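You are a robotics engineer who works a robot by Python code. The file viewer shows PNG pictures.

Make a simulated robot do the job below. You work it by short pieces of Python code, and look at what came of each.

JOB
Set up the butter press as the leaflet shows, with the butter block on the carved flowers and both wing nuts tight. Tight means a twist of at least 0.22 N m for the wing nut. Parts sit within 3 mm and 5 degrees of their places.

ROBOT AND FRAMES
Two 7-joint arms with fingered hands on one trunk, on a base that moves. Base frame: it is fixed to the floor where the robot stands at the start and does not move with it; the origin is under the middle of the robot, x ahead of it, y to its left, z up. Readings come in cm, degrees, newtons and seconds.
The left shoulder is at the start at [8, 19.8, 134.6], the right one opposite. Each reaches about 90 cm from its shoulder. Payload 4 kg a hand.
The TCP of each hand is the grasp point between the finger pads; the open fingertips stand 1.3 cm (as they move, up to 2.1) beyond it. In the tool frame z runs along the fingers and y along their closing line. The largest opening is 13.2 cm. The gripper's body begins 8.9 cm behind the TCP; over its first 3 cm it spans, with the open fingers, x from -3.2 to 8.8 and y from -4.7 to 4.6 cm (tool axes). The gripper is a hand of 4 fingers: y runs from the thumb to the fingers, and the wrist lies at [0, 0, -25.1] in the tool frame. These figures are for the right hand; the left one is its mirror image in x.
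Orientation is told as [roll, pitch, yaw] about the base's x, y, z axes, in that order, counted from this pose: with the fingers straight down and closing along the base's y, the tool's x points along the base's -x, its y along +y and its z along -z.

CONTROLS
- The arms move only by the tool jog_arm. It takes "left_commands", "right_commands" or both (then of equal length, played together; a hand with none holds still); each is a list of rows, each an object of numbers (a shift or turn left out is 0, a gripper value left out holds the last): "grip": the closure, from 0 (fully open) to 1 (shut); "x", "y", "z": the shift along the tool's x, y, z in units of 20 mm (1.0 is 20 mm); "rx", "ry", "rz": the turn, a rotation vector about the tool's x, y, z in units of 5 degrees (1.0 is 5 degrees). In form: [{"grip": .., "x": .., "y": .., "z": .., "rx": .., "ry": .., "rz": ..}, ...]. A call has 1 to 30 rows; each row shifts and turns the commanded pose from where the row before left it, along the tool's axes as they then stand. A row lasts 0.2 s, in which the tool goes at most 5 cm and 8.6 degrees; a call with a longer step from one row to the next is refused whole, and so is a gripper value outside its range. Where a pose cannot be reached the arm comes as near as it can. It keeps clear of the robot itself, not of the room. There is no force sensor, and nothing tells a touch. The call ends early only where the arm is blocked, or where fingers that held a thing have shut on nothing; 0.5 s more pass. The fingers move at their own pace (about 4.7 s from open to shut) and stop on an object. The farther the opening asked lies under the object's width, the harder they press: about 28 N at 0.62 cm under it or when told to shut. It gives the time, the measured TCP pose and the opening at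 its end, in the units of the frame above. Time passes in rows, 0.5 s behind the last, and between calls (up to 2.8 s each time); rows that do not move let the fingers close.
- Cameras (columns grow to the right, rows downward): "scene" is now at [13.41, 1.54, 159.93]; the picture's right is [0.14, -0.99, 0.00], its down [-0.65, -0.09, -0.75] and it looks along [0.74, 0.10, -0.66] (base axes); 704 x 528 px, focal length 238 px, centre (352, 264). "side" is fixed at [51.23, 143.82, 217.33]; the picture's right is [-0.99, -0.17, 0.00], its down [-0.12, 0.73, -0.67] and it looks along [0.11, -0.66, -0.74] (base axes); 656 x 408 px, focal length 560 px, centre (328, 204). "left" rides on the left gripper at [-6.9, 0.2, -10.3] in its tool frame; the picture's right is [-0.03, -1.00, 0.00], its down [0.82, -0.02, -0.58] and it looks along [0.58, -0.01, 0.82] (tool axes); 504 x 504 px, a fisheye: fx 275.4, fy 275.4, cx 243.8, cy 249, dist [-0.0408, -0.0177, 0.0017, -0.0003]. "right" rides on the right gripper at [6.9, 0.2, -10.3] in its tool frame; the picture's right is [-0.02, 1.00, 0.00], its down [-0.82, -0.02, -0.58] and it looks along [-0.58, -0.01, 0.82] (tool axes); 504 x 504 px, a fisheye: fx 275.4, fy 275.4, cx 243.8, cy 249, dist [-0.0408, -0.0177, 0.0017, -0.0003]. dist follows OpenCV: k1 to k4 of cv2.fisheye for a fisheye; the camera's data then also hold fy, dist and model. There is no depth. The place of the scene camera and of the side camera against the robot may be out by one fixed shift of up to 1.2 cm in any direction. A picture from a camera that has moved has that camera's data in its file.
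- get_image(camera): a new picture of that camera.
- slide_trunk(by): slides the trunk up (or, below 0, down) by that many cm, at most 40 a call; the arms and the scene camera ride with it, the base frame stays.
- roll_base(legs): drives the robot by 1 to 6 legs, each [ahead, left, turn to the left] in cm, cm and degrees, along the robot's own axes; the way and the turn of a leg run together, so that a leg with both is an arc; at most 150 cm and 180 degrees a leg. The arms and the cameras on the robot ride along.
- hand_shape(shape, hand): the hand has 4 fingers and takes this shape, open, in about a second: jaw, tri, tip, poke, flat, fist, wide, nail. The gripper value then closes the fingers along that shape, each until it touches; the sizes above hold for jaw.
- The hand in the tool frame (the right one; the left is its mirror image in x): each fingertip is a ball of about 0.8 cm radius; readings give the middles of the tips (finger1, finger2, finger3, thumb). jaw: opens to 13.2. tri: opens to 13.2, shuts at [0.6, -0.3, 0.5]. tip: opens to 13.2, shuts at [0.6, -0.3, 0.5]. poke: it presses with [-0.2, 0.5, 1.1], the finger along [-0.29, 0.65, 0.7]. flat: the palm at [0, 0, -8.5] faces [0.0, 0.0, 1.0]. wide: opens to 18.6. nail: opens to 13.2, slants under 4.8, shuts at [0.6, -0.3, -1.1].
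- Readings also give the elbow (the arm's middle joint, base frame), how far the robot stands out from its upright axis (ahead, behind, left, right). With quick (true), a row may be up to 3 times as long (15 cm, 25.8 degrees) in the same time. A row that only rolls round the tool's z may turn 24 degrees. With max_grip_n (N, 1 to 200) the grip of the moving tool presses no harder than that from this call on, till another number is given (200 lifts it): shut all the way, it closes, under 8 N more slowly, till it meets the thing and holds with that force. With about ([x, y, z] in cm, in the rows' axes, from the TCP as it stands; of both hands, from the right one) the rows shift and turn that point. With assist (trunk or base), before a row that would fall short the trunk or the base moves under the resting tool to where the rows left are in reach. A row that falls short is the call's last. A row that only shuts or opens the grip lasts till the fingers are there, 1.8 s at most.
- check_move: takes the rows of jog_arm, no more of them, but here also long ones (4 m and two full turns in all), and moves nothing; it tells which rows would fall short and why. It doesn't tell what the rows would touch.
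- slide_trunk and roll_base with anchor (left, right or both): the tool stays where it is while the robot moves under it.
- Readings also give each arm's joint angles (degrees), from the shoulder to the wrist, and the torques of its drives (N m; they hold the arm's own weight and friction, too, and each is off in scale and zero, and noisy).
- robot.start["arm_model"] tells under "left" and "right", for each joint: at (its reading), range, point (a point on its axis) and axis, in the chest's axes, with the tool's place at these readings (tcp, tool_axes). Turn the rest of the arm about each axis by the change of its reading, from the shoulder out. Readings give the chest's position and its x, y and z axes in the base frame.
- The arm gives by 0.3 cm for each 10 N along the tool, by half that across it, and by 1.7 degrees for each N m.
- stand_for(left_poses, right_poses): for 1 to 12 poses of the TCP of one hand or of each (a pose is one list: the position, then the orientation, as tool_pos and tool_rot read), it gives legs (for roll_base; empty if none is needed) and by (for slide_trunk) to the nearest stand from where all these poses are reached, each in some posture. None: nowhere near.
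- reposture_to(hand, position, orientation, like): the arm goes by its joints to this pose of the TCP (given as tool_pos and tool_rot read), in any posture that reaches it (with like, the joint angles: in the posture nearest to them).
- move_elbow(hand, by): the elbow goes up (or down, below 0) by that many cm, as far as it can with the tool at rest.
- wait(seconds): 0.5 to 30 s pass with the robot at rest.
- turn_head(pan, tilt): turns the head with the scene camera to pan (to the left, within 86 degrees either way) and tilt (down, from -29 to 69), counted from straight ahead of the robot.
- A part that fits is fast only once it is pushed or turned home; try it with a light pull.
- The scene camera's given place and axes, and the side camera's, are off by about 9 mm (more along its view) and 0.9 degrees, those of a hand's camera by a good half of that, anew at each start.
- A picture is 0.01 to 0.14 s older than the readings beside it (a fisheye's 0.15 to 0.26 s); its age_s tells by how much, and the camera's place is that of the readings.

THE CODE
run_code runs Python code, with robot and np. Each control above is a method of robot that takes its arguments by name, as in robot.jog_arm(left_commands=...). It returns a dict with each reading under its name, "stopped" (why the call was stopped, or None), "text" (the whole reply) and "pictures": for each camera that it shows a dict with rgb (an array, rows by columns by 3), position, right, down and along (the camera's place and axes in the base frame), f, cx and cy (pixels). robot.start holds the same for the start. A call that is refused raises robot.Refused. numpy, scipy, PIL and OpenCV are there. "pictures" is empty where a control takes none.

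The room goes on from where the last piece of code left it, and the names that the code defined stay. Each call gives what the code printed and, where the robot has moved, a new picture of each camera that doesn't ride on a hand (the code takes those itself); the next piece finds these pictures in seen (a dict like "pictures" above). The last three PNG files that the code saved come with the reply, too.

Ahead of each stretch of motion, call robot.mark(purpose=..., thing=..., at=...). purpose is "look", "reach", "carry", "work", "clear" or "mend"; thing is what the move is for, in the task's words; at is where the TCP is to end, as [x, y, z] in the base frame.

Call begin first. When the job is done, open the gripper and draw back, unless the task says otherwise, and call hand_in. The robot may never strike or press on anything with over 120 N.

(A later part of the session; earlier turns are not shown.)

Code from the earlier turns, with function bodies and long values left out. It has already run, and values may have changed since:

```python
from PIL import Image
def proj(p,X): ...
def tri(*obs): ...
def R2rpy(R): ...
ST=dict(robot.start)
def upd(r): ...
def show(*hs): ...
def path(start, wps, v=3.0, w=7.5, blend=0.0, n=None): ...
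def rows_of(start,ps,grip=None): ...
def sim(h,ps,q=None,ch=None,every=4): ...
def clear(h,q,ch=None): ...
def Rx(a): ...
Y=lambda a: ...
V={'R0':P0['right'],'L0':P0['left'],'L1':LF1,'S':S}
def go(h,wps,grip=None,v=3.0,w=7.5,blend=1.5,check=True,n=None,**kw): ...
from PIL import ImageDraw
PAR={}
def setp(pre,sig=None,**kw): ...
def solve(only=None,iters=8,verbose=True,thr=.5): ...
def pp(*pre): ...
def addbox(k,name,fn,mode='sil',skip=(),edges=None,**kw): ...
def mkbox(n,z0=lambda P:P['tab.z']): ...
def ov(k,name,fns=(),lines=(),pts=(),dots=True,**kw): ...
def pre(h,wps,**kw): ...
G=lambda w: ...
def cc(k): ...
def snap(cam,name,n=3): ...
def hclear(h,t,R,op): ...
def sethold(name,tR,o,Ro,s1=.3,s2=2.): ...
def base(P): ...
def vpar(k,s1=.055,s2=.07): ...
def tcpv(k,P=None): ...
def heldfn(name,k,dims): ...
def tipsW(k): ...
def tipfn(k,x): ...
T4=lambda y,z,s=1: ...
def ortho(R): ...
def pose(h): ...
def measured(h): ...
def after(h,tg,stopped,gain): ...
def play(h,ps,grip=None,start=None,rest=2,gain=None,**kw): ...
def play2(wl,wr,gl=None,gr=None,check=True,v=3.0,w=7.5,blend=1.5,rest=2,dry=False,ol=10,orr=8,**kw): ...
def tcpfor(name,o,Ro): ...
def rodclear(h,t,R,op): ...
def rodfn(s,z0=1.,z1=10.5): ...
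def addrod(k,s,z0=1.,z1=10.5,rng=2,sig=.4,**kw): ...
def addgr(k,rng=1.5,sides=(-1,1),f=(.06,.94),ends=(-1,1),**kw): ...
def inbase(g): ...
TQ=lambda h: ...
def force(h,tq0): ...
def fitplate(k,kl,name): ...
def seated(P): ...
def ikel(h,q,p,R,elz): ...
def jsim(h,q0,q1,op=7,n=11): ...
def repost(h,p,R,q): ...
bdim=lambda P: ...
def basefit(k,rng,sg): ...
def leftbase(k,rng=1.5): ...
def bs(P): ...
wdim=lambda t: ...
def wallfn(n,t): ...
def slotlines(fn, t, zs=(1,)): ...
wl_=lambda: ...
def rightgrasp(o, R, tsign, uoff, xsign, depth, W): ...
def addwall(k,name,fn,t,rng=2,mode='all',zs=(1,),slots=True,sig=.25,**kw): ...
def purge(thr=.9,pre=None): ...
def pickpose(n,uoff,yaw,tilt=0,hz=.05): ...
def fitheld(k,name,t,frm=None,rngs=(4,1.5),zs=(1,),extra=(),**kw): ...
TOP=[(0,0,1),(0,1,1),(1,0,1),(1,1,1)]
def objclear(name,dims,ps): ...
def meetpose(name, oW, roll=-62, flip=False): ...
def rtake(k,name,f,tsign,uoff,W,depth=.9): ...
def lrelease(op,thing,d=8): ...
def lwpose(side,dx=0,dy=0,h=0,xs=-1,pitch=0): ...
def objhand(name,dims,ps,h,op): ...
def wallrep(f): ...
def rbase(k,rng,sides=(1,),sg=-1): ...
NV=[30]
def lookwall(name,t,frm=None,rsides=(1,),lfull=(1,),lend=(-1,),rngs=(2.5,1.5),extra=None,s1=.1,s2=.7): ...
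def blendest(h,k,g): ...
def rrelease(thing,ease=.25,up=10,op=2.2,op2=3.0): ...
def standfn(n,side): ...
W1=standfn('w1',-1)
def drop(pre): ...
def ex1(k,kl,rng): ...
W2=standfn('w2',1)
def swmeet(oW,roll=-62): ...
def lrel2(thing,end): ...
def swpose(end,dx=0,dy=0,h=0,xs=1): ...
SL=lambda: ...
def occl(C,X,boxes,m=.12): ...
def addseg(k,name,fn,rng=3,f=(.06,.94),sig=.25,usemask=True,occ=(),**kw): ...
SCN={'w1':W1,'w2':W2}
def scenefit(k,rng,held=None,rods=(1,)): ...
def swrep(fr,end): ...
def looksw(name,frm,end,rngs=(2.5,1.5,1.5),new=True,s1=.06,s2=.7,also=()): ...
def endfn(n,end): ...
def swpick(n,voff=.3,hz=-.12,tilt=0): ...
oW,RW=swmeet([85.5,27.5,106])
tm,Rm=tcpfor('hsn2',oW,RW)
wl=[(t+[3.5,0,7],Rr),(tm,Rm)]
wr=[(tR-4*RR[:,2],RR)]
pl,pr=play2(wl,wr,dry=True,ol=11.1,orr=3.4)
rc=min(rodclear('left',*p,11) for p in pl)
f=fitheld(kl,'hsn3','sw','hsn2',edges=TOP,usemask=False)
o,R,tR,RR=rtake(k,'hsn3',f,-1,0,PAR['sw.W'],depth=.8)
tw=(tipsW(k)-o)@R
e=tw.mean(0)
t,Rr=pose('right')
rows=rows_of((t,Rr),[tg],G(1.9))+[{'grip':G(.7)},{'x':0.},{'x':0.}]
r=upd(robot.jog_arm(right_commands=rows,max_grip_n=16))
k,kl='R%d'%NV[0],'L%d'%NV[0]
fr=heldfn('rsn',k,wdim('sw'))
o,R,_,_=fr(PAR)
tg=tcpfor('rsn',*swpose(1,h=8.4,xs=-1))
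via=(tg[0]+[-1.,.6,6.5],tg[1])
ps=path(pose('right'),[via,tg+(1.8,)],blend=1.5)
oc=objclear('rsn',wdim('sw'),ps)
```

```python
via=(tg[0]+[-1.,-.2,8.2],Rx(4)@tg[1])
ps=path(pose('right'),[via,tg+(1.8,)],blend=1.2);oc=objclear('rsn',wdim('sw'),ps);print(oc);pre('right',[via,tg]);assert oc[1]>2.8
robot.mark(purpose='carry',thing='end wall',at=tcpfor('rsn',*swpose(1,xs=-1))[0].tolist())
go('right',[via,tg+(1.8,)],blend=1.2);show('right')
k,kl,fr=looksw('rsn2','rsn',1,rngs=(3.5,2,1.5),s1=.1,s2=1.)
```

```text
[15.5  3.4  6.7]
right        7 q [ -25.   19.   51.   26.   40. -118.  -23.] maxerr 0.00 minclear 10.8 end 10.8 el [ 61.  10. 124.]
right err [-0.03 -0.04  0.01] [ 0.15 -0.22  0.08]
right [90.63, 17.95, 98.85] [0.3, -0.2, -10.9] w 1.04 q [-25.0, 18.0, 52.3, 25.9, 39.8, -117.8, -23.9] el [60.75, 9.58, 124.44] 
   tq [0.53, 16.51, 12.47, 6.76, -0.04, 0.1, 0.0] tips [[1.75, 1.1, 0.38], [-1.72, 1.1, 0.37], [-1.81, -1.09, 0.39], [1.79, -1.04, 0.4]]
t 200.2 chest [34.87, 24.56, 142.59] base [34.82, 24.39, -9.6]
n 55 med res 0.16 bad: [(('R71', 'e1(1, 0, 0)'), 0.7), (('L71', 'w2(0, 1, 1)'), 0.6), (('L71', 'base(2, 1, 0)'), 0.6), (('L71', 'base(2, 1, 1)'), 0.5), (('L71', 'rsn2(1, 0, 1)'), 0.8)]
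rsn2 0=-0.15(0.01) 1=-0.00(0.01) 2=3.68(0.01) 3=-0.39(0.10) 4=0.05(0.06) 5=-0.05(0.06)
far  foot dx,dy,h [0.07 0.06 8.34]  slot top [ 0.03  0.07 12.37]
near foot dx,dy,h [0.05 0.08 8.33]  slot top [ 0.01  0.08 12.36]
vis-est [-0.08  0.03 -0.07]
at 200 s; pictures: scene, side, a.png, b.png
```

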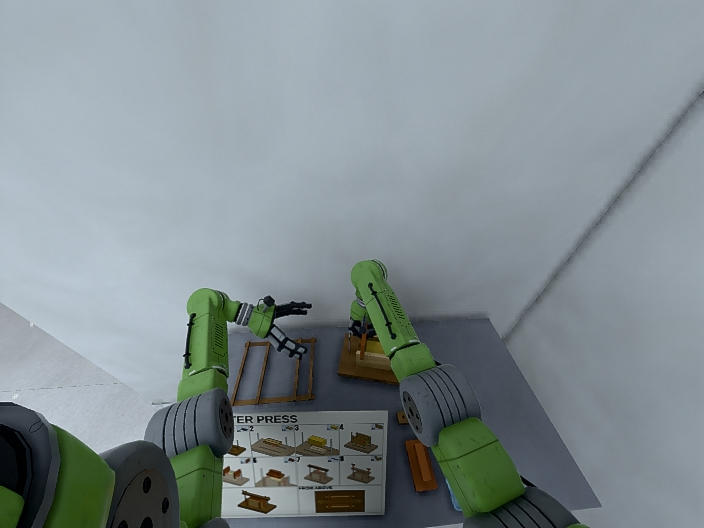

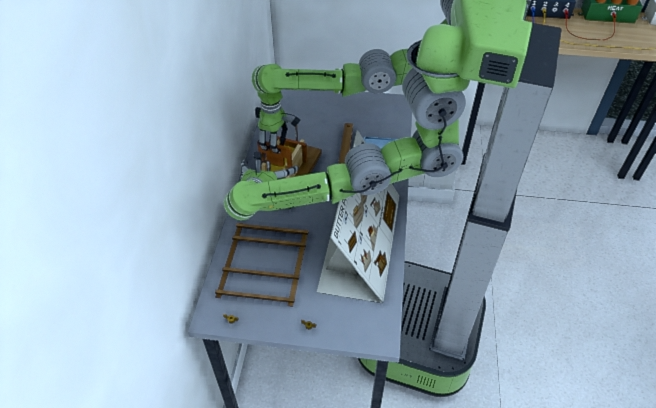

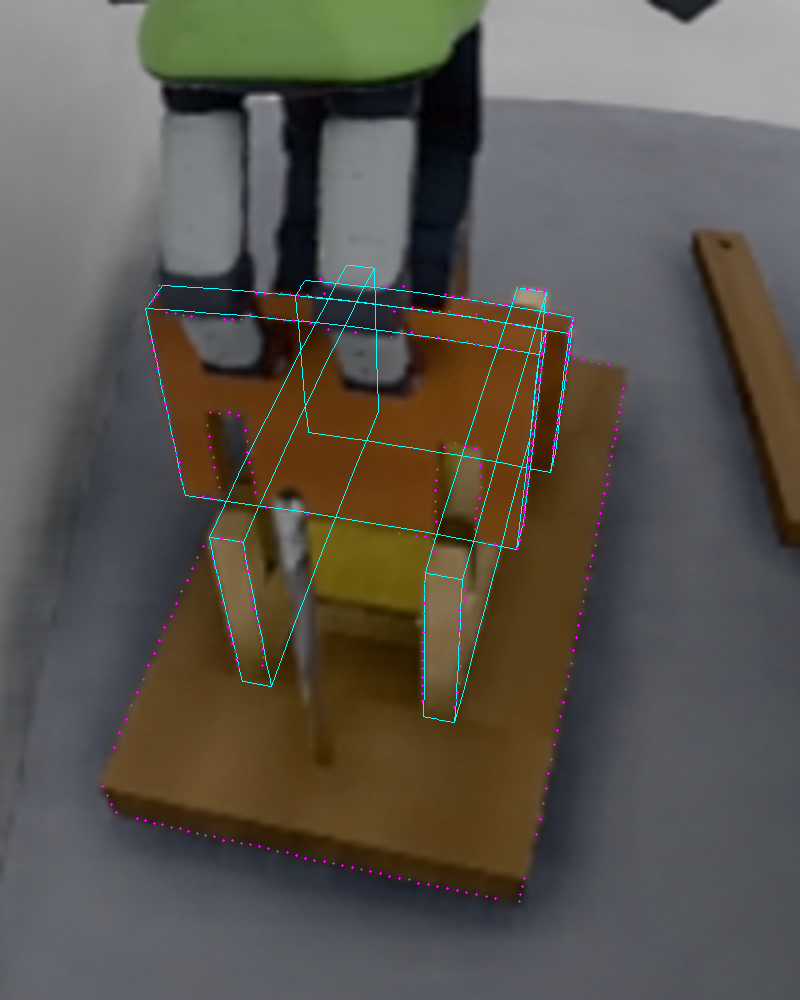

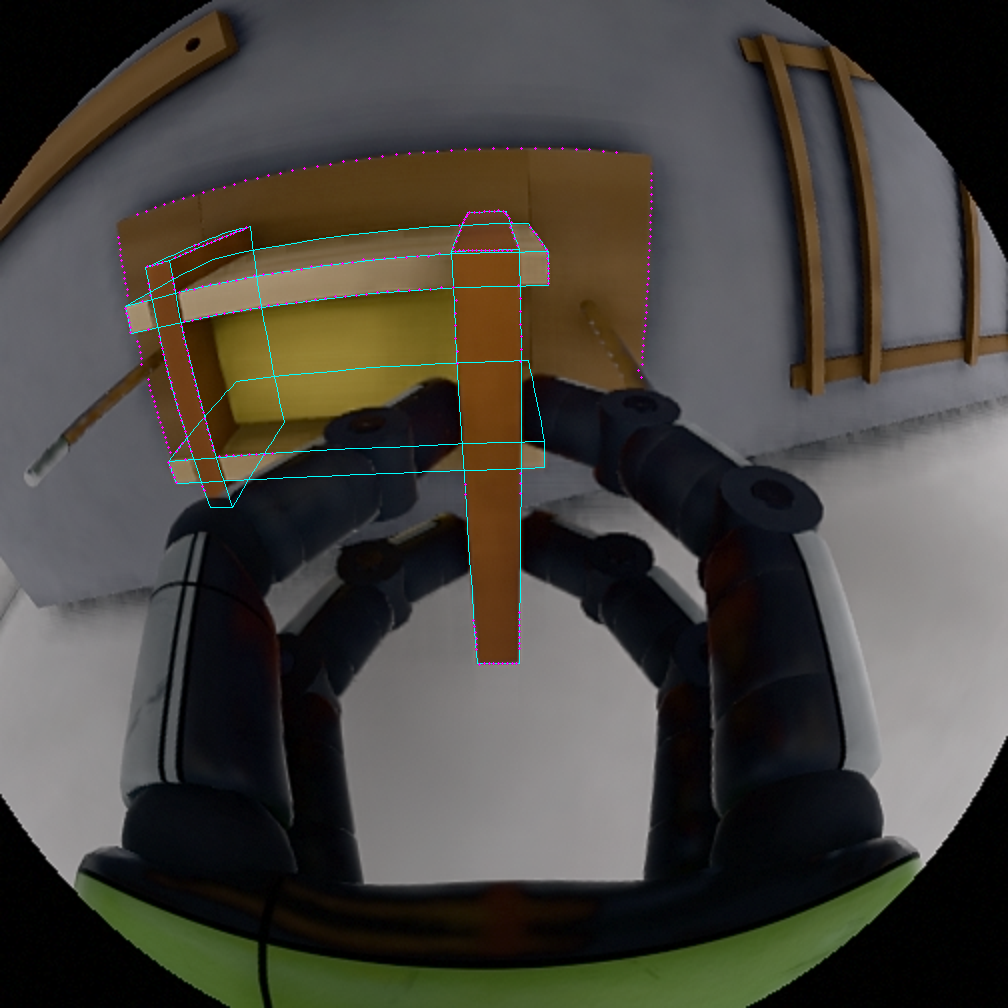

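```python
blendest('right',k,.6);tq0=TQ('right')
go('right',[tcpfor('rsn2',*swpose(1,h=8.1,xs=-1))+(.25,),tcpfor('rsn2',*swpose(1,h=7.55,xs=-1))+(.28,)],blend=0,rest=0)
Fz=force('right',tq0);print('F',Fz)
if Fz[2]>-2:
    go('right',[tcpfor('rsn2',*swpose(1,h=4.2,xs=-1))+(.7,)],blend=0);print('F',force('right',tq0))
k,kl,fr=looksw('rsn3','rsn2',1)
```

```text
right err [0.09 0.11 0.03] [-0.05 -0.11  0.12]
F [-0.05 -0.3   0.01]
right err [ 0.08 -0.03  0.1 ] [-0.1  -0.1   0.18]
F [-0.28 -0.23  0.19]
n 52 med res 0.17 bad: [(('L72', 'w1(0, 1, 0)'), 0.8), (('L72', 'e1(1, 0, 0)'), 0.5), (('L72', 'base(2, 1, 0)'), 0.6), (('L72', 'rsn3(0, 1, 1)'), 1.0), (('L72', 'rsn3(1, 0, 1)'), 0.7)]
rsn3 0=-0.15(0.01) 1=-0.00(0.01) 2=3.68(0.01) 3=0.04(0.10) 4=-0.02(0.07) 5=0.01(0.06)
far  foot dx,dy,h [0.02 0.01 4.21]  slot top [0.02 0.01 8.23]
near foot dx,dy,h [0.   0.03 4.2 ]  slot top [0.01 0.03 8.23]
vis-est [-0.02  0.02  0.  ]
at 203 s; pictures: scene, side, a.png, b.png
```

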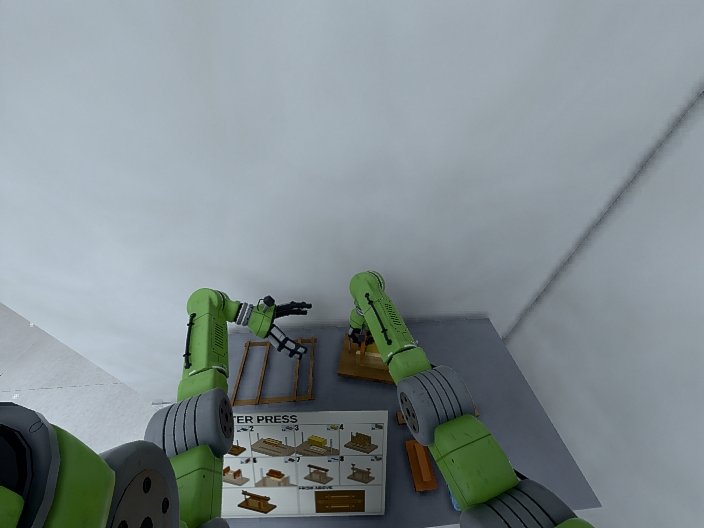

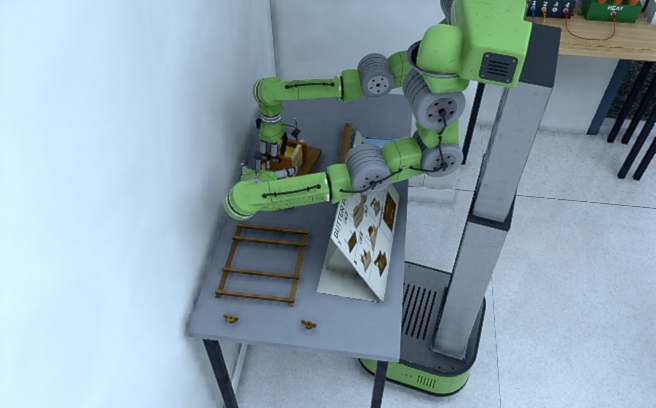

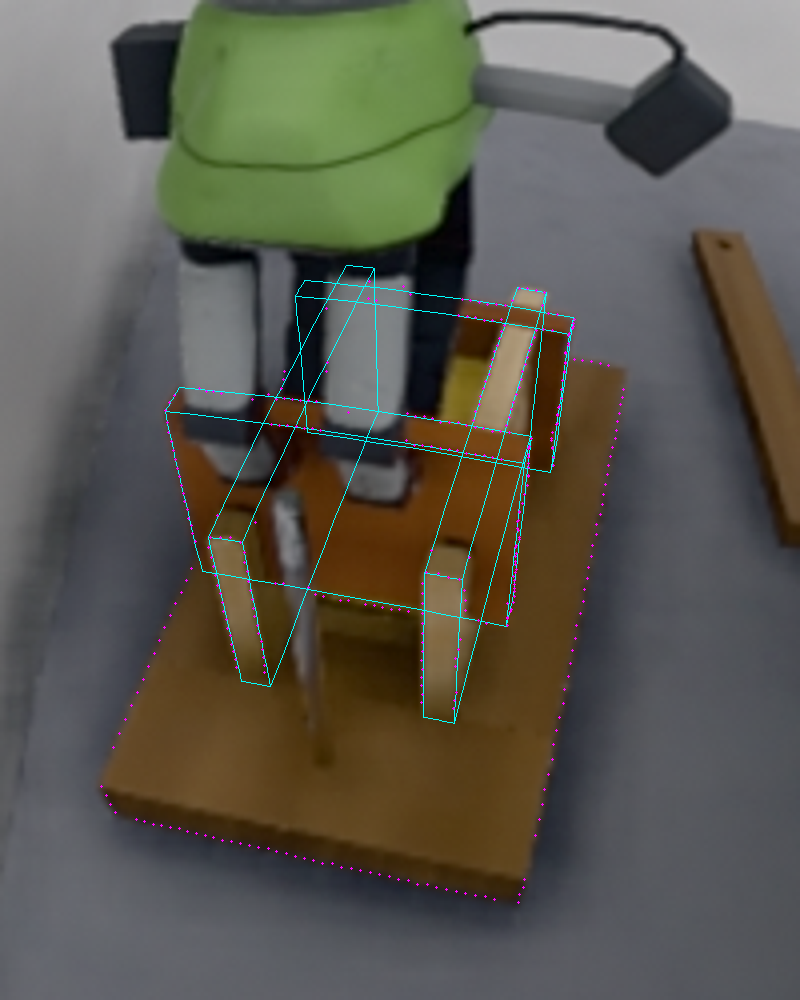

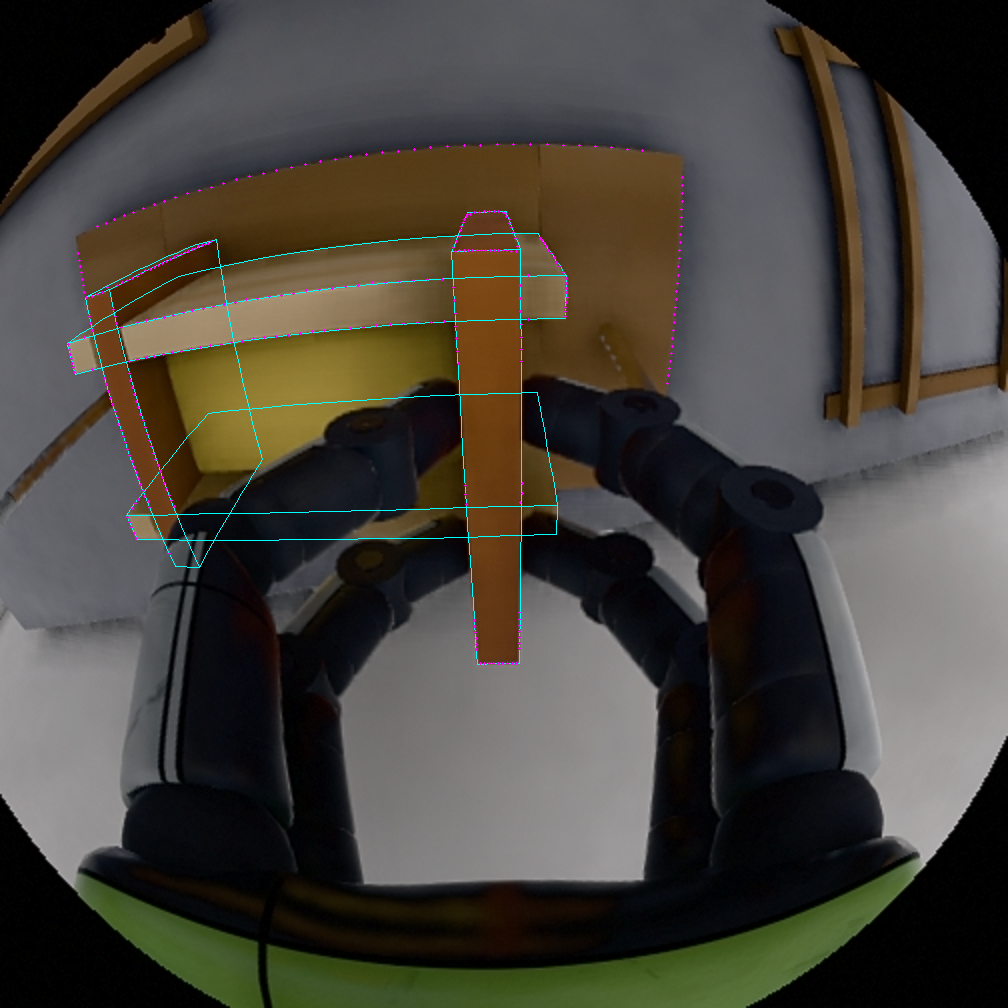

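```python
tq0=TQ('right')
for wp in([(3.55,.25)],[(1.25,.5)],[(.2,.4),(-.2,.2)]):
    go('right',[tcpfor('rsn3',*swpose(1,h=h_,xs=-1))+(v_,) for h_,v_ in wp],blend=0,rest=2 if len(wp)>1 else 0)
    Fz=force('right',tq0);print(wp,'F',Fz)
    if Fz[2]<-2.2: break
k,kl,fr=looksw('rsn4','rsn3',1)
```

```text
right err [0.04 0.04 0.04] [-0.13 -0.09  0.07]
[(3.55, 0.25)] F [-0.23  0.12  0.06]
right err [0.01 0.09 0.01] [-0.17 -0.11  0.08]
[(1.25, 0.5)] F [-0.05  0.19 -0.02]
right err [0.05 0.01 0.15] [-0.06 -0.24  0.12]
[(0.2, 0.4), (-0.2, 0.2)] F [-1.07  0.31 -3.72]
n 50 med res 0.19 bad: [(('L73', 'w1(0, 1, 0)'), 0.9), (('L73', 'w1(0, 1, 1)'), 0.7), (('L73', 'rsn4(2, 0, 1)'), 0.8)]
rsn4 0=-0.14(0.01) 1=-0.01(0.01) 2=3.66(0.01) 3=0.02(0.10) 4=0.12(0.07) 5=-0.07(0.07)
far  foot dx,dy,h [ 0.01 -0.02  0.01]  slot top [ 0.02 -0.01  4.04]
near foot dx,dy,h [-0.01  0.01  0.  ]  slot top [-0.01  0.01  4.03]
vis-est [0.   0.02 0.19]
at 207 s; pictures: scene, side, a.png, b.png
```

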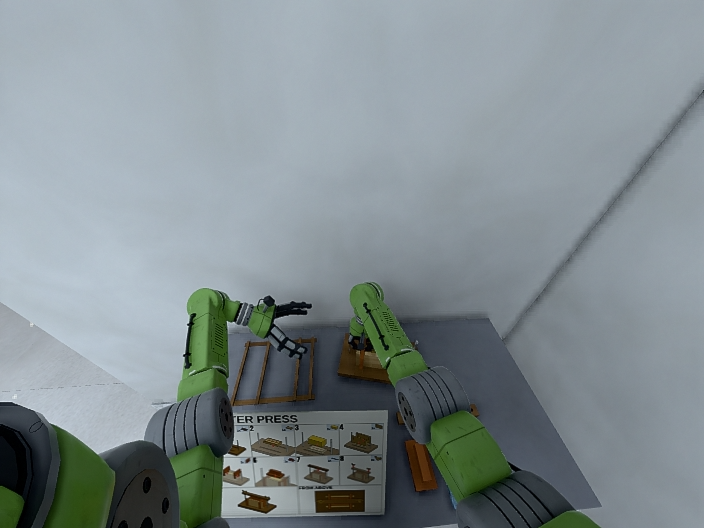

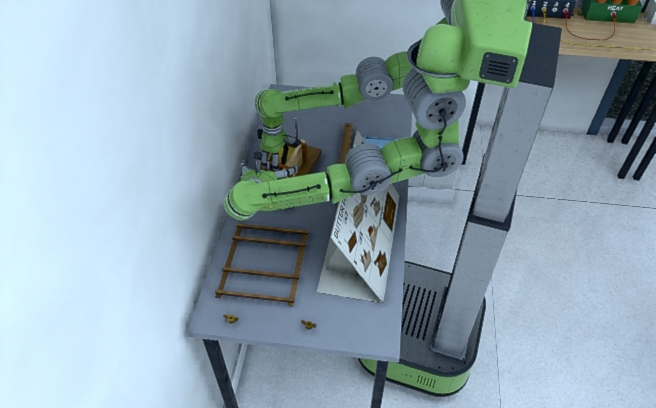

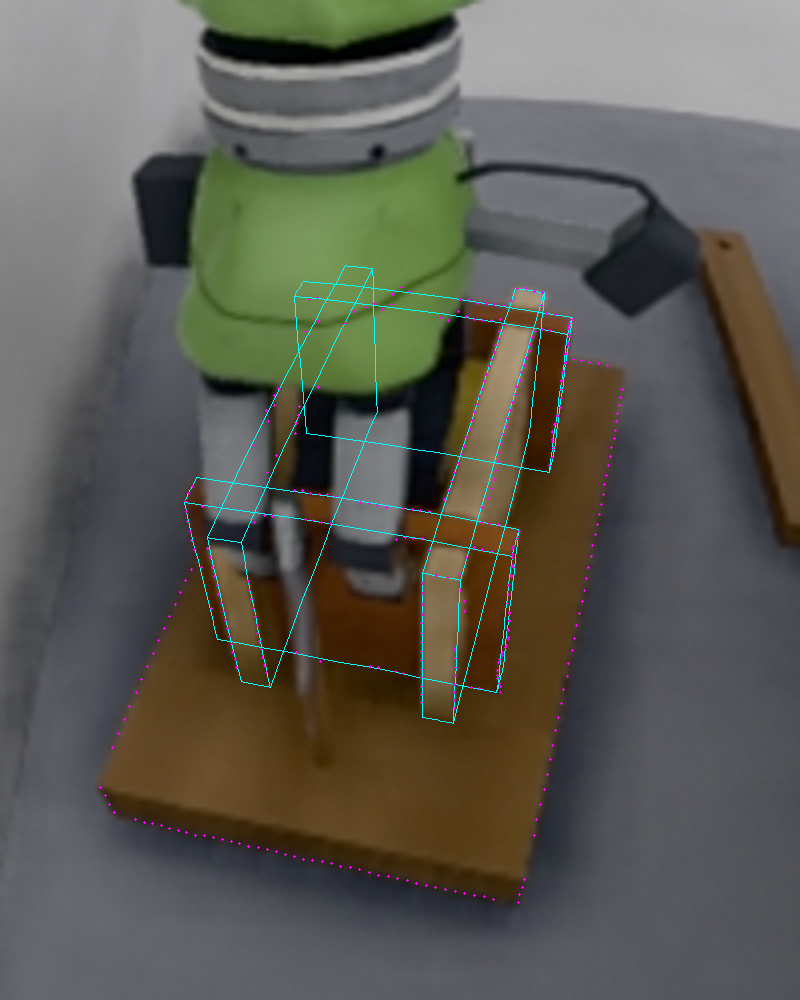

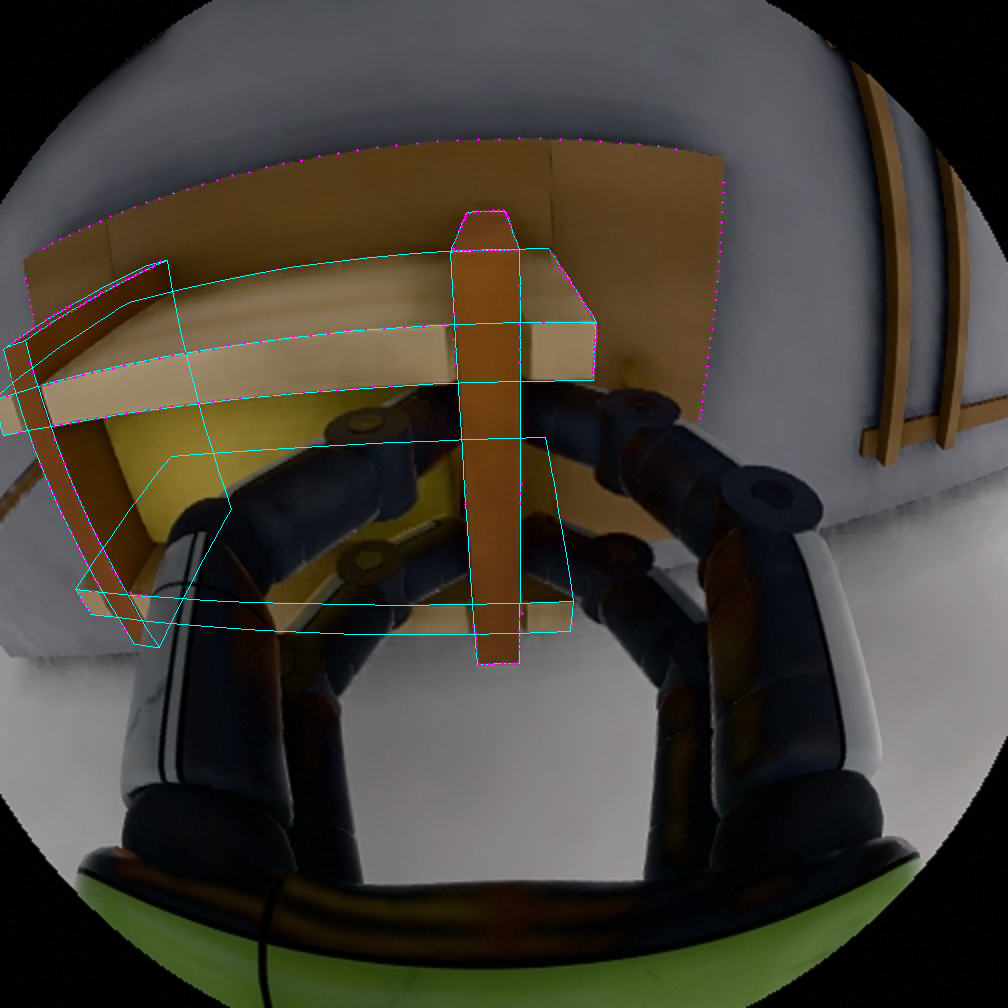

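```python
rrelease('end wall',ease=.19,up=10,op=2.2,op2=3.6)
E2=endfn('e2',1);SCN['e2']=E2
NV[0]+=1;k,kl='R%d'%NV[0],'L%d'%NV[0];snap('right',k);snap('left',kl)
for rng in(2,1.5):
    for kk in(k,kl):scenefit(kk,rng)
    solve(['e1','e2','v_'+k,'v_'+kl],iters=5)
pp('e1','e2');ov(k,'a.png',list(SCN.values()),s=2,gam=.8)
def crops(keys,X,name,r=9,size=400,fns=(),lines=(),cols=3,gam=.7):
    ims=[];info={}
    for kk in keys:
        p=cc(kk);uv=proj(p,np.array(X,float))[0];h=int(p['f']*r/np.linalg.norm(X-p['position']));box=(int(uv[0])-h,int(uv[1])-h,int(uv[0])+h,int(uv[1])+h);s=size/(2*h)
        im=ov(kk,None,fns,lines=lines,box=box,s=s,gam=gam);ImageDraw.Draw(im).text((4,4),kk,fill=(255,255,0));ims.append(im);info[kk]=(box[0],box[1],s)
    rows=-(-len(ims)//cols);out=Image.new('RGB',(size*cols,size*rows))
    for i,im in enumerate(ims): out.paste(im,(i%cols*size,i//cols*size))
    out.save(name)
    return {kk:(lambda x,y,i=i,a=info[kk]:(a[0]+(x-i%cols*size)/a[2]-.5,a[1]+(y-i//cols*size)/a[2]-.5)) for i,kk in enumerate(keys)}
print([kk for kk in V])
CF=crops(['R0','R1','R3','R4','R14','R15','R47',kl,'L47'],np.array([58,3.7,81.5]),'b.png')
```

```text
right err [ 0.03  0.01 -0.01] [-0.05  0.12 -0.34]
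n 98 med res 0.16 bad: [(('L62', 'e1(1, 0, 1)'), 0.6), (('L62', 'e1(2, 0, 0)'), 0.7), (('R71', 'e1(1, 0, 0)'), 0.7), (('L72', 'e1(1, 0, 0)'), 0.5), (('R74', 'w1(2, 1, 1)'), 0.5), (('R74', 'w2(1, 0, 0)'), 1.9), (('R74', 'e1(1, 0, 0)'), 1.2), (('L74', 'w2(1, 1, 0)'), 1.3), (('L74', 'e1(2, 0, 0)'), 0.5), (('L74', 'e1(2, 1, 0)'), 2.1), (('L74', 'e2(1, 0, 0)'), 0.6), (('L74', 'e2(1, 0, 1)'), 0.8)]
n 96 med res 0.18 bad: [(('L62', 'e1(1, 0, 1)'), 0.6), (('L62', 'e1(2, 0, 0)'), 0.7), (('R71', 'e1(1, 0, 0)'), 0.7), (('L72', 'e1(1, 0, 0)'), 0.5), (('R74', 'w1(2, 1, 1)'), 0.5), (('R74', 'e1(1, 0, 0)'), 1.1), (('R74', 'e1(2, 0, 0)'), 1.1), (('L74', 'w2(2, 1, 1)'), 0.6), (('L74', 'e2(1, 0, 1)'), 0.6)]
e1 x=0.11(0.02) y=-0.08(0.00) z=0.00(0.01) a=0.01(0.09) r=0.50(0.15)
e2 x=-0.02(0.02) y=-0.00(0.01) z=0.04(0.02) a=-0.38(0.13) r=-0.25(0.18)
['R0', 'L0', 'L1', 'S', 'R1', 'L2', 'C1', 'R2', 'L3', 'R3', 'C2', 'S2', 'C0', 'L4', 'R4', 'L5', 'L6', 'R5', 'L7', 'S3', 'L8', 'L9', 'L10', 'L11', 'R6', 'R7', 'L12', 'R8', 'L13', 'R9', 'L14', 'R10', 'L15', 'R11', 'L16', 'R12', 'L17', 'R13', 'L18', 'R14', 'L19', 'R15', 'R16', 'L20', 'R17', 'L21', 'L22', 'L23', 'L24', 'L25', 'R18', 'R19', 'L26', 'R20', 'L27', 'R21', 'L28', 'R31', 'L31', 'R32', 'L32', 'R33', 'L33', 'R34', 'L34', 'L35', 'L36', 'L37', 'L38', 'L39', 'L40', 'R40', 'R41', 'R42', 'L42', 'R43', 'L43', 'R44', 'L44', 'R45', 'L45', 'R46', 'L46', 'R47', 'L47', 'L48', 'L49', 'L50', 'L51', 'R52', 'L52', 'R53', 'L53', 'R54', 'L54', 'R55', 'L55', 'R56', 'L56', 'R57', 'L57', 'R58', 'L58', 'R59', 'L59', 'R60', 'L60', 'R61', 'L61', 'R62', 'L62', 'L63', 'L64', 'L65', 'L66', 'L67', 'R68', 'L68', 'R69', 'R70', 'L70', 'R71', 'L71', 'R72', 'L72', 'R73', 'L73', 'R74', 'L74']
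at 210 s; pictures: scene, side, a.png, b.png
```

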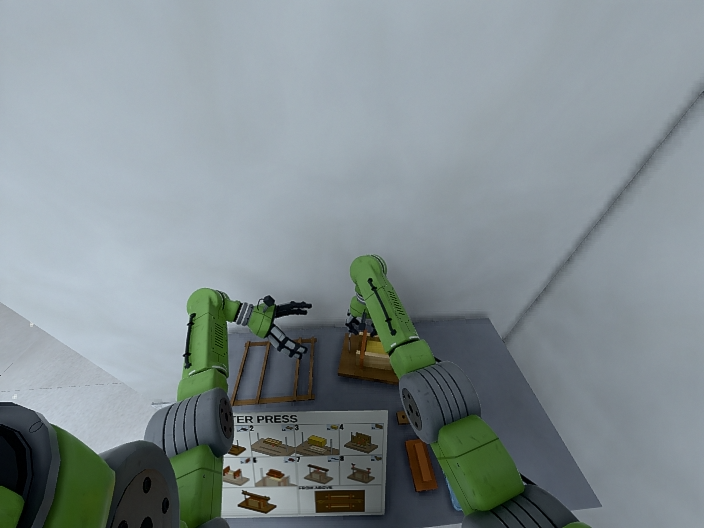

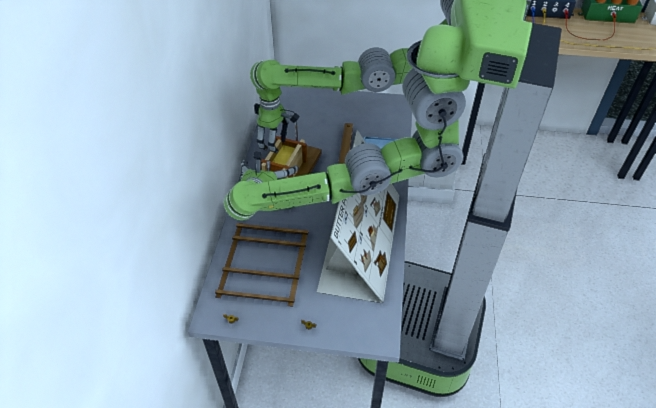

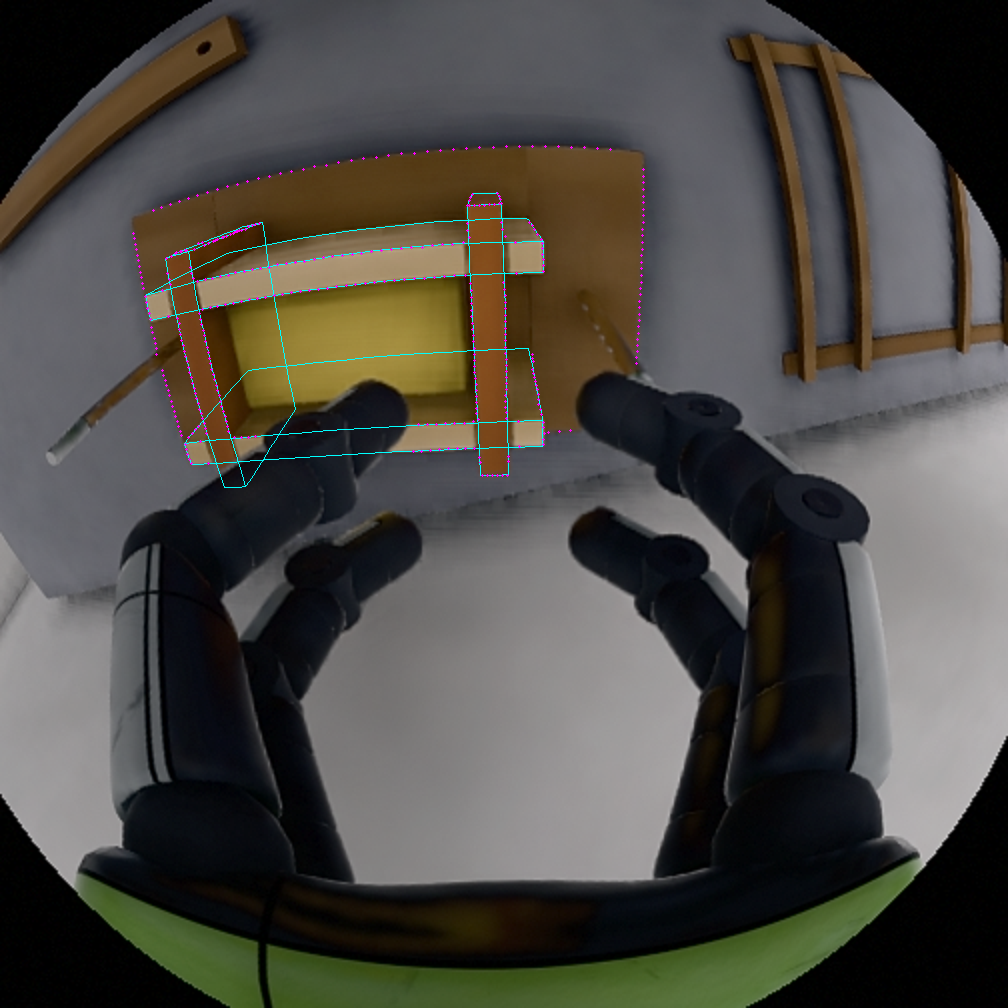

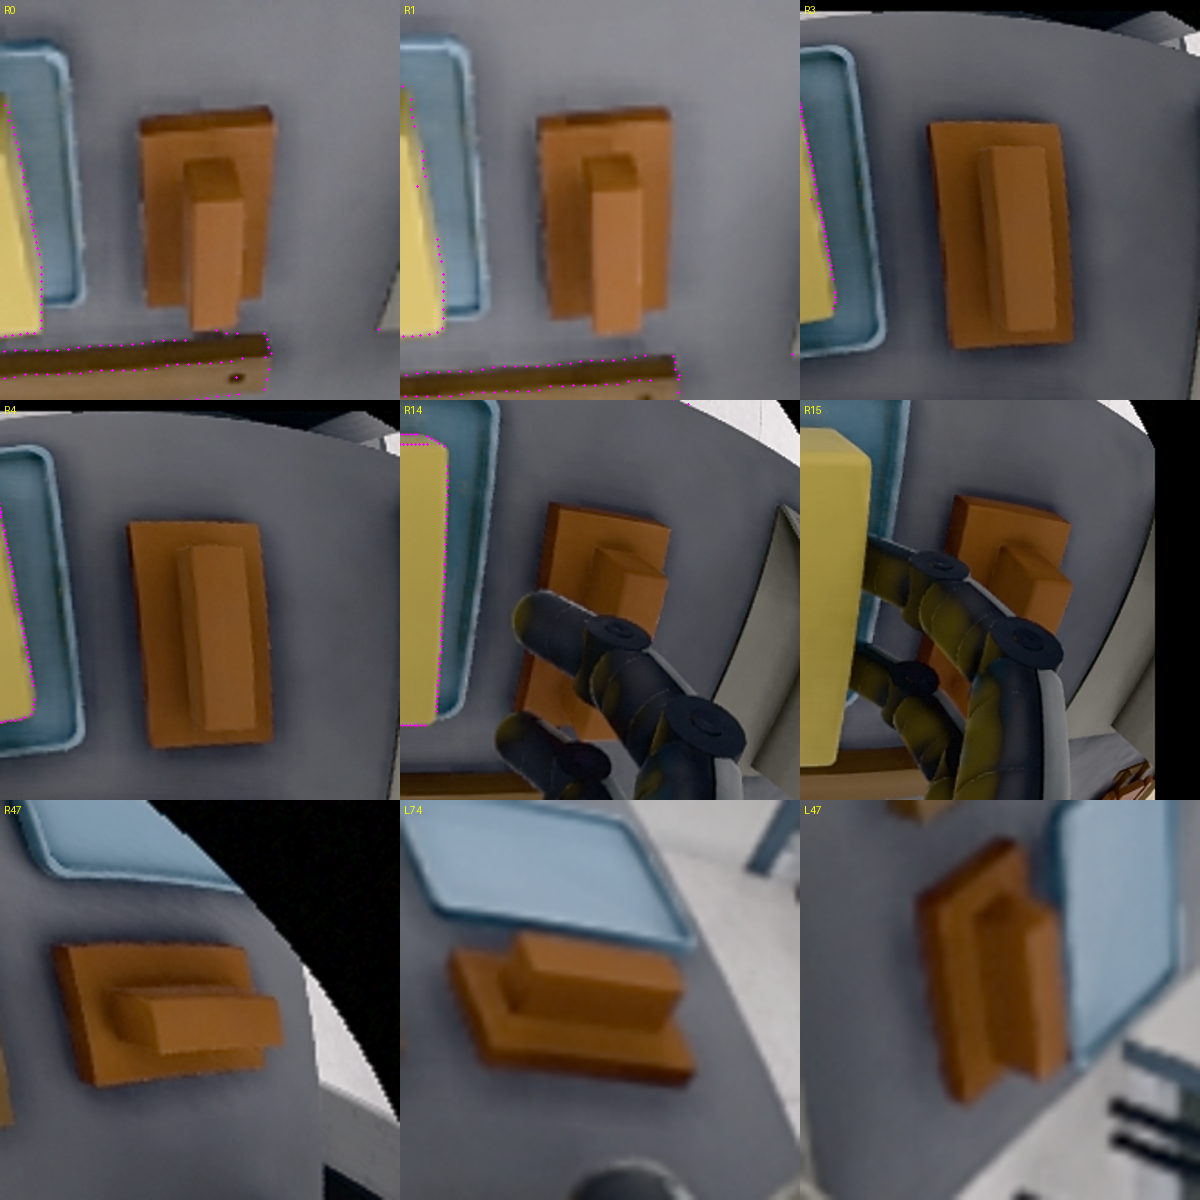

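```python
T=lambda *a:tri(*[(cc(kk),*CF[kk](x,y)) for kk,x,y in a])
print(T(('R3',931,124),('R1',540,130),('R47',245,947)),T(('R3',1058,124),('R1',672,123),('R47',265,1066)))
print(T(('R3',955,349),('R1',553,319),('R47',68,945)),T(('R3',1074,342),('R1',666,309),('R47',96,1087)))
print(T(('R3',990,147),('R1',592,192),('R47',275,997)),T(('R3',1056,329),('R1',641,331),('R47',161,1053)))
```

```text
(array([54.31,  0.74, 81.36]), [0.08670417027783332, 0.057860652656374675, 0.05757185638559472]) (array([53.93,  6.42, 81.44]), [0.04750831666578193, 0.05265186050623306, 0.041998998209546654])
(array([64.98,  1.55, 81.33]), [0.05668738111715896, 0.0898572352106488, 0.10068742446795496]) (array([64.58,  7.28, 81.3 ]), [0.02975916630025443, 0.04812460390542894, 0.020297664771685302])
(array([55.62,  2.67, 84.2 ]), [0.03788170322510808, 0.03514482715414521, 0.011772633990544267]) (array([63.27,  5.36, 84.33]), [0.02810479991630649, 0.04091351132868121, 0.02093642226548386])
at 210 s; pictures: none, as the robot has not moved
```

```python
setp('fo',x=(59.45,.5),y=(4.0,.5),a=(4.3,2),L=(10.72,.3),W=(5.73,.3),H=(1.45,.3));setp('ri',L=(7.8,.4),W=(2.1,.3),H=(2.9,.4))
fo=mkbox('fo')
def ridge_of(f):
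    def g(P):
        o,R,lo,hi=f(P);return o,R,np.array([-P['ri.L']/2,-P['ri.W']/2,hi[2]]),np.array([P['ri.L']/2,P['ri.W']/2,hi[2]+P['ri.H']])
    return g
ri=ridge_of(fo);ks=['R0','R1','R3','R4','R14','R15','R47','L74','L47']
for rng in(2,1.5):
    for kk in ks: addbox(kk,'fo',fo,mode='all',rng=rng,minc=5,occ=[ri]);addbox(kk,'ri',ri,mode='all',rng=rng,minc=5,skip=[(0,0,0),(0,1,0),(1,0,0),(1,1,0)])
    solve(['fo','ri']+['v_'+kk for kk in ks],iters=5)
pp('fo','ri');CF=crops(ks,np.array([59.4,4,81.5]),'b.png',fns=[fo,ri],r=8)
tf=np.array([PAR['fo.x'],PAR['fo.y'],PAR['tab.z']+PAR['fo.H']+PAR['ri.H']-.9+.45]);Rf=Y(PAR['fo.a'])
show('right')
q=sim('right',path(pose('right'),[(np.array([77,8,100]),Y(-3)),(tf+[0,0,8],Rf),(tf,Rf)]),every=2)
print(hclear('right',tf,Rf,4),clear('right',q))
for ez in(111,112,113,114):print(ez,ikel('right',q,tf+[0,0,8],Rf,ez).round(0),ikel('right',q,tf,Rf,ez).round(0))
```

```text
n 310 med res 0.19 bad: [(('R4', 'but(1, 1, 1)'), 0.7), (('R3', 'rt-1'), 0.6), (('R0', 'base(2, 0, 0)'), 0.7), (('R14', 'but(1, 0, 0)'), 0.6), (('R14', 'but(1, 0, 1)'), 0.8), (('R14', 'tab(1, 0, 1)'), 0.6), (('R47', 'rod11'), 0.8), (('L47', 'w1(1, 0, 0)'), 0.7), (('L47', 'w1(2, 1, 0)'), 1.1), (('L74', 'w2(2, 1, 1)'), 0.6), (('L74', 'e2(1, 0, 1)'), 0.6), (('R0', 'fo(0, 0, 0)'), 0.6), (('R0', 'ri(2, 0, 0)'), 1.0), (('R0', 'ri(2, 1, 0)'), 0.8), (('R1', 'fo(2, 0, 0)'), 0.8), (('R1', 'ri(2, 0, 0)'), 0.9), (('R1', 'ri(2, 1, 0)'), 0.6), (('R3', 'fo(2, 0, 0)'), 0.5), (('R3', 'fo(2, 1, 0)'), 0.6), (('R3', 'ri(2, 0, 0)'), 0.8), (('R4', 'fo(0, 0, 0)'), 1.3), (('R4', 'ri(2, 0, 0)'), 0.8), (('R14', 'ri(1, 0, 1)'), 0.6), (('R14', 'ri(2, 0, 0)'), 0.9), (('R15', 'fo(2, 0, 1)'), 0.9), (('R15', 'ri(0, 0, 1)'), 0.7), (('R15', 'ri(2, 0, 0)'), 1.5), (('R47', 'fo(0, 0, 0)'), 0.7), (('R47', 'fo(2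, 0, 0)'), 0.7), (('L74', 'ri(2, 1, 1)'), 1.2), (('L47', 'fo(2, 1, 1)'), 1.3), (('L47', 'ri(0, 0, 1)'), 1.5), (('L47', 'ri(2, 1, 1)'), 1.1)]
n 308 med res 0.18 bad: [(('R4', 'but(1, 1, 1)'), 0.7), (('R3', 'rt-1'), 0.6), (('R0', 'base(2, 0, 0)'), 0.7), (('R14', 'but(1, 0, 0)'), 0.6), (('R14', 'but(1, 0, 1)'), 0.8), (('R14', 'tab(1, 0, 1)'), 0.6), (('R47', 'rod11'), 0.8), (('L47', 'w1(1, 0, 0)'), 0.7), (('L47', 'w1(2, 1, 0)'), 1.2), (('L74', 'w2(2, 1, 1)'), 0.6), (('L74', 'e2(1, 0, 1)'), 0.6), (('R0', 'fo(0, 0, 0)'), 0.6), (('R0', 'ri(2, 0, 0)'), 0.9), (('R0', 'ri(2, 1, 0)'), 0.5), (('R1', 'fo(2, 0, 0)'), 0.7), (('R1', 'ri(2, 0, 0)'), 0.9), (('R3', 'fo(2, 0, 0)'), 0.5), (('R3', 'fo(2, 1, 0)'), 0.7), (('R3', 'ri(2, 0, 0)'), 0.8), (('R4', 'fo(0, 0, 0)'), 0.9), (('R4', 'ri(2, 0, 0)'), 0.9), (('R14', 'ri(1, 0, 1)'), 0.7), (('R14', 'ri(2, 0, 0)'), 0.8), (('R15', 'ri(0, 0, 1)'), 0.6), (('R15', 'ri(2, 0, 0)'), 0.6), (('R15', 'ri(2, 0, 1)'), 0.6), (('R47', 'fo(0, 0, 0)'), 0.8), (('R47', 'fo(2, 0, 0)'), 0.6), (('R47', 'ri(2, 0, 0)'), 0.6), (('L74', 'ri(2, 1, 1)'), 1.1), (('L47', 'ri(0, 0, 1)'), 1.1)]
fo x=59.47(0.01) y=4.03(0.01) a=4.25(0.05) L=10.71(0.01) W=5.75(0.01) H=1.41(0.01)
ri L=7.89(0.01) W=2.10(0.01) H=3.00(0.01)
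right [90.71, 17.98, 100.09] [-0.3, 0.0, -11.3] w 3.58 q [-25.1, 18.7, 53.5, 25.5, 41.2, -120.9, -21.5] el [60.61, 9.48, 124.98] 
   tq [0.73, 17.11, 11.92, 5.93, 0.03, 0.0, -0.05] tips [[1.78, 2.62, 0.64], [-1.76, 2.67, 0.49], [-1.82, -2.57, 0.5], [1.88, -2.59, 0.48]]
t 209.6 chest [34.96, 24.5, 142.63] base [34.82, 24.39, -9.6]
0 [ 88.  16. 100.] [ -0.  -0. -10.] q [ -24.    9.   61.   30.   43. -124.  -22.] e0.00 el [ 59.   9. 124.] wr [ 88.  16. 125.]
2 [ 83.  13. 100.] [-0.  0. -7.] q [ -21.   -8.   72.   38.   46. -129.  -25.] e0.00 el [ 54.   7. 122.] wr [ 83.  13. 125.]
4 [ 79.   9. 100.] [-0.  0. -4.] q [ -17.  -24.   80.   48.   48. -132.  -30.] e0.00 el [ 49.   5. 121.] wr [ 79.   9. 125.]
6 [74.  7. 98.] [ 0.  0. -2.] q [ -15.  -38.   82.   60.   47. -130.  -35.] e0.00 el [ 43.   4. 120.] wr [ 74.   7. 124.]
8 [68.  6. 96.] [0. 0. 1.] q [ -14.  -50.   79.   72.   44. -126.  -42.] e0.00 el [ 38.   4. 119.] wr [ 68.   6. 121.]
10 [63.  5. 93.] [0. 0. 3.] q [ -12.  -60.   73.   83.   40. -119.  -50.] e0.00 el [ 32.   3. 119.] wr [ 63.   5. 119.]
12 [59.  4. 90.] [0. 0. 4.] q [ -10.  -63.   66.   87.   36. -110.  -58.] e0.00 el [ 29.   3. 118.] wr [ 59.   4. 115.]
14 [59.  4. 84.] [0. 0. 4.] q [-10. -56.  57.  81.  30. -99. -63.] e0.00 el [ 30.   3. 116.] wr [ 59.   4. 109.]
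(np.float64(5.2204123481294875), np.float64(2.6027861020517946)) 5.372271908078876
111 [ -10.  -30.   13.  125.   52. -138.  -41.] [ -10.  -29.    9.  113.   37. -114.  -56.]
112 [ -10.  -37.   24.  119.   50. -134.  -43.] [ -10.  -37.   23.  105.   36. -111.  -57.]
113 [ -10.  -42.   33.  114.   48. -131.  -45.] [ -10.  -42.   33.   99.   35. -108.  -58.]
114 [ -10.  -46.   40.  109.   46. -128.  -47.] [ -10.  -46.   41.   93.   33. -106.  -60.]
at 210 s; pictures: b.png
```

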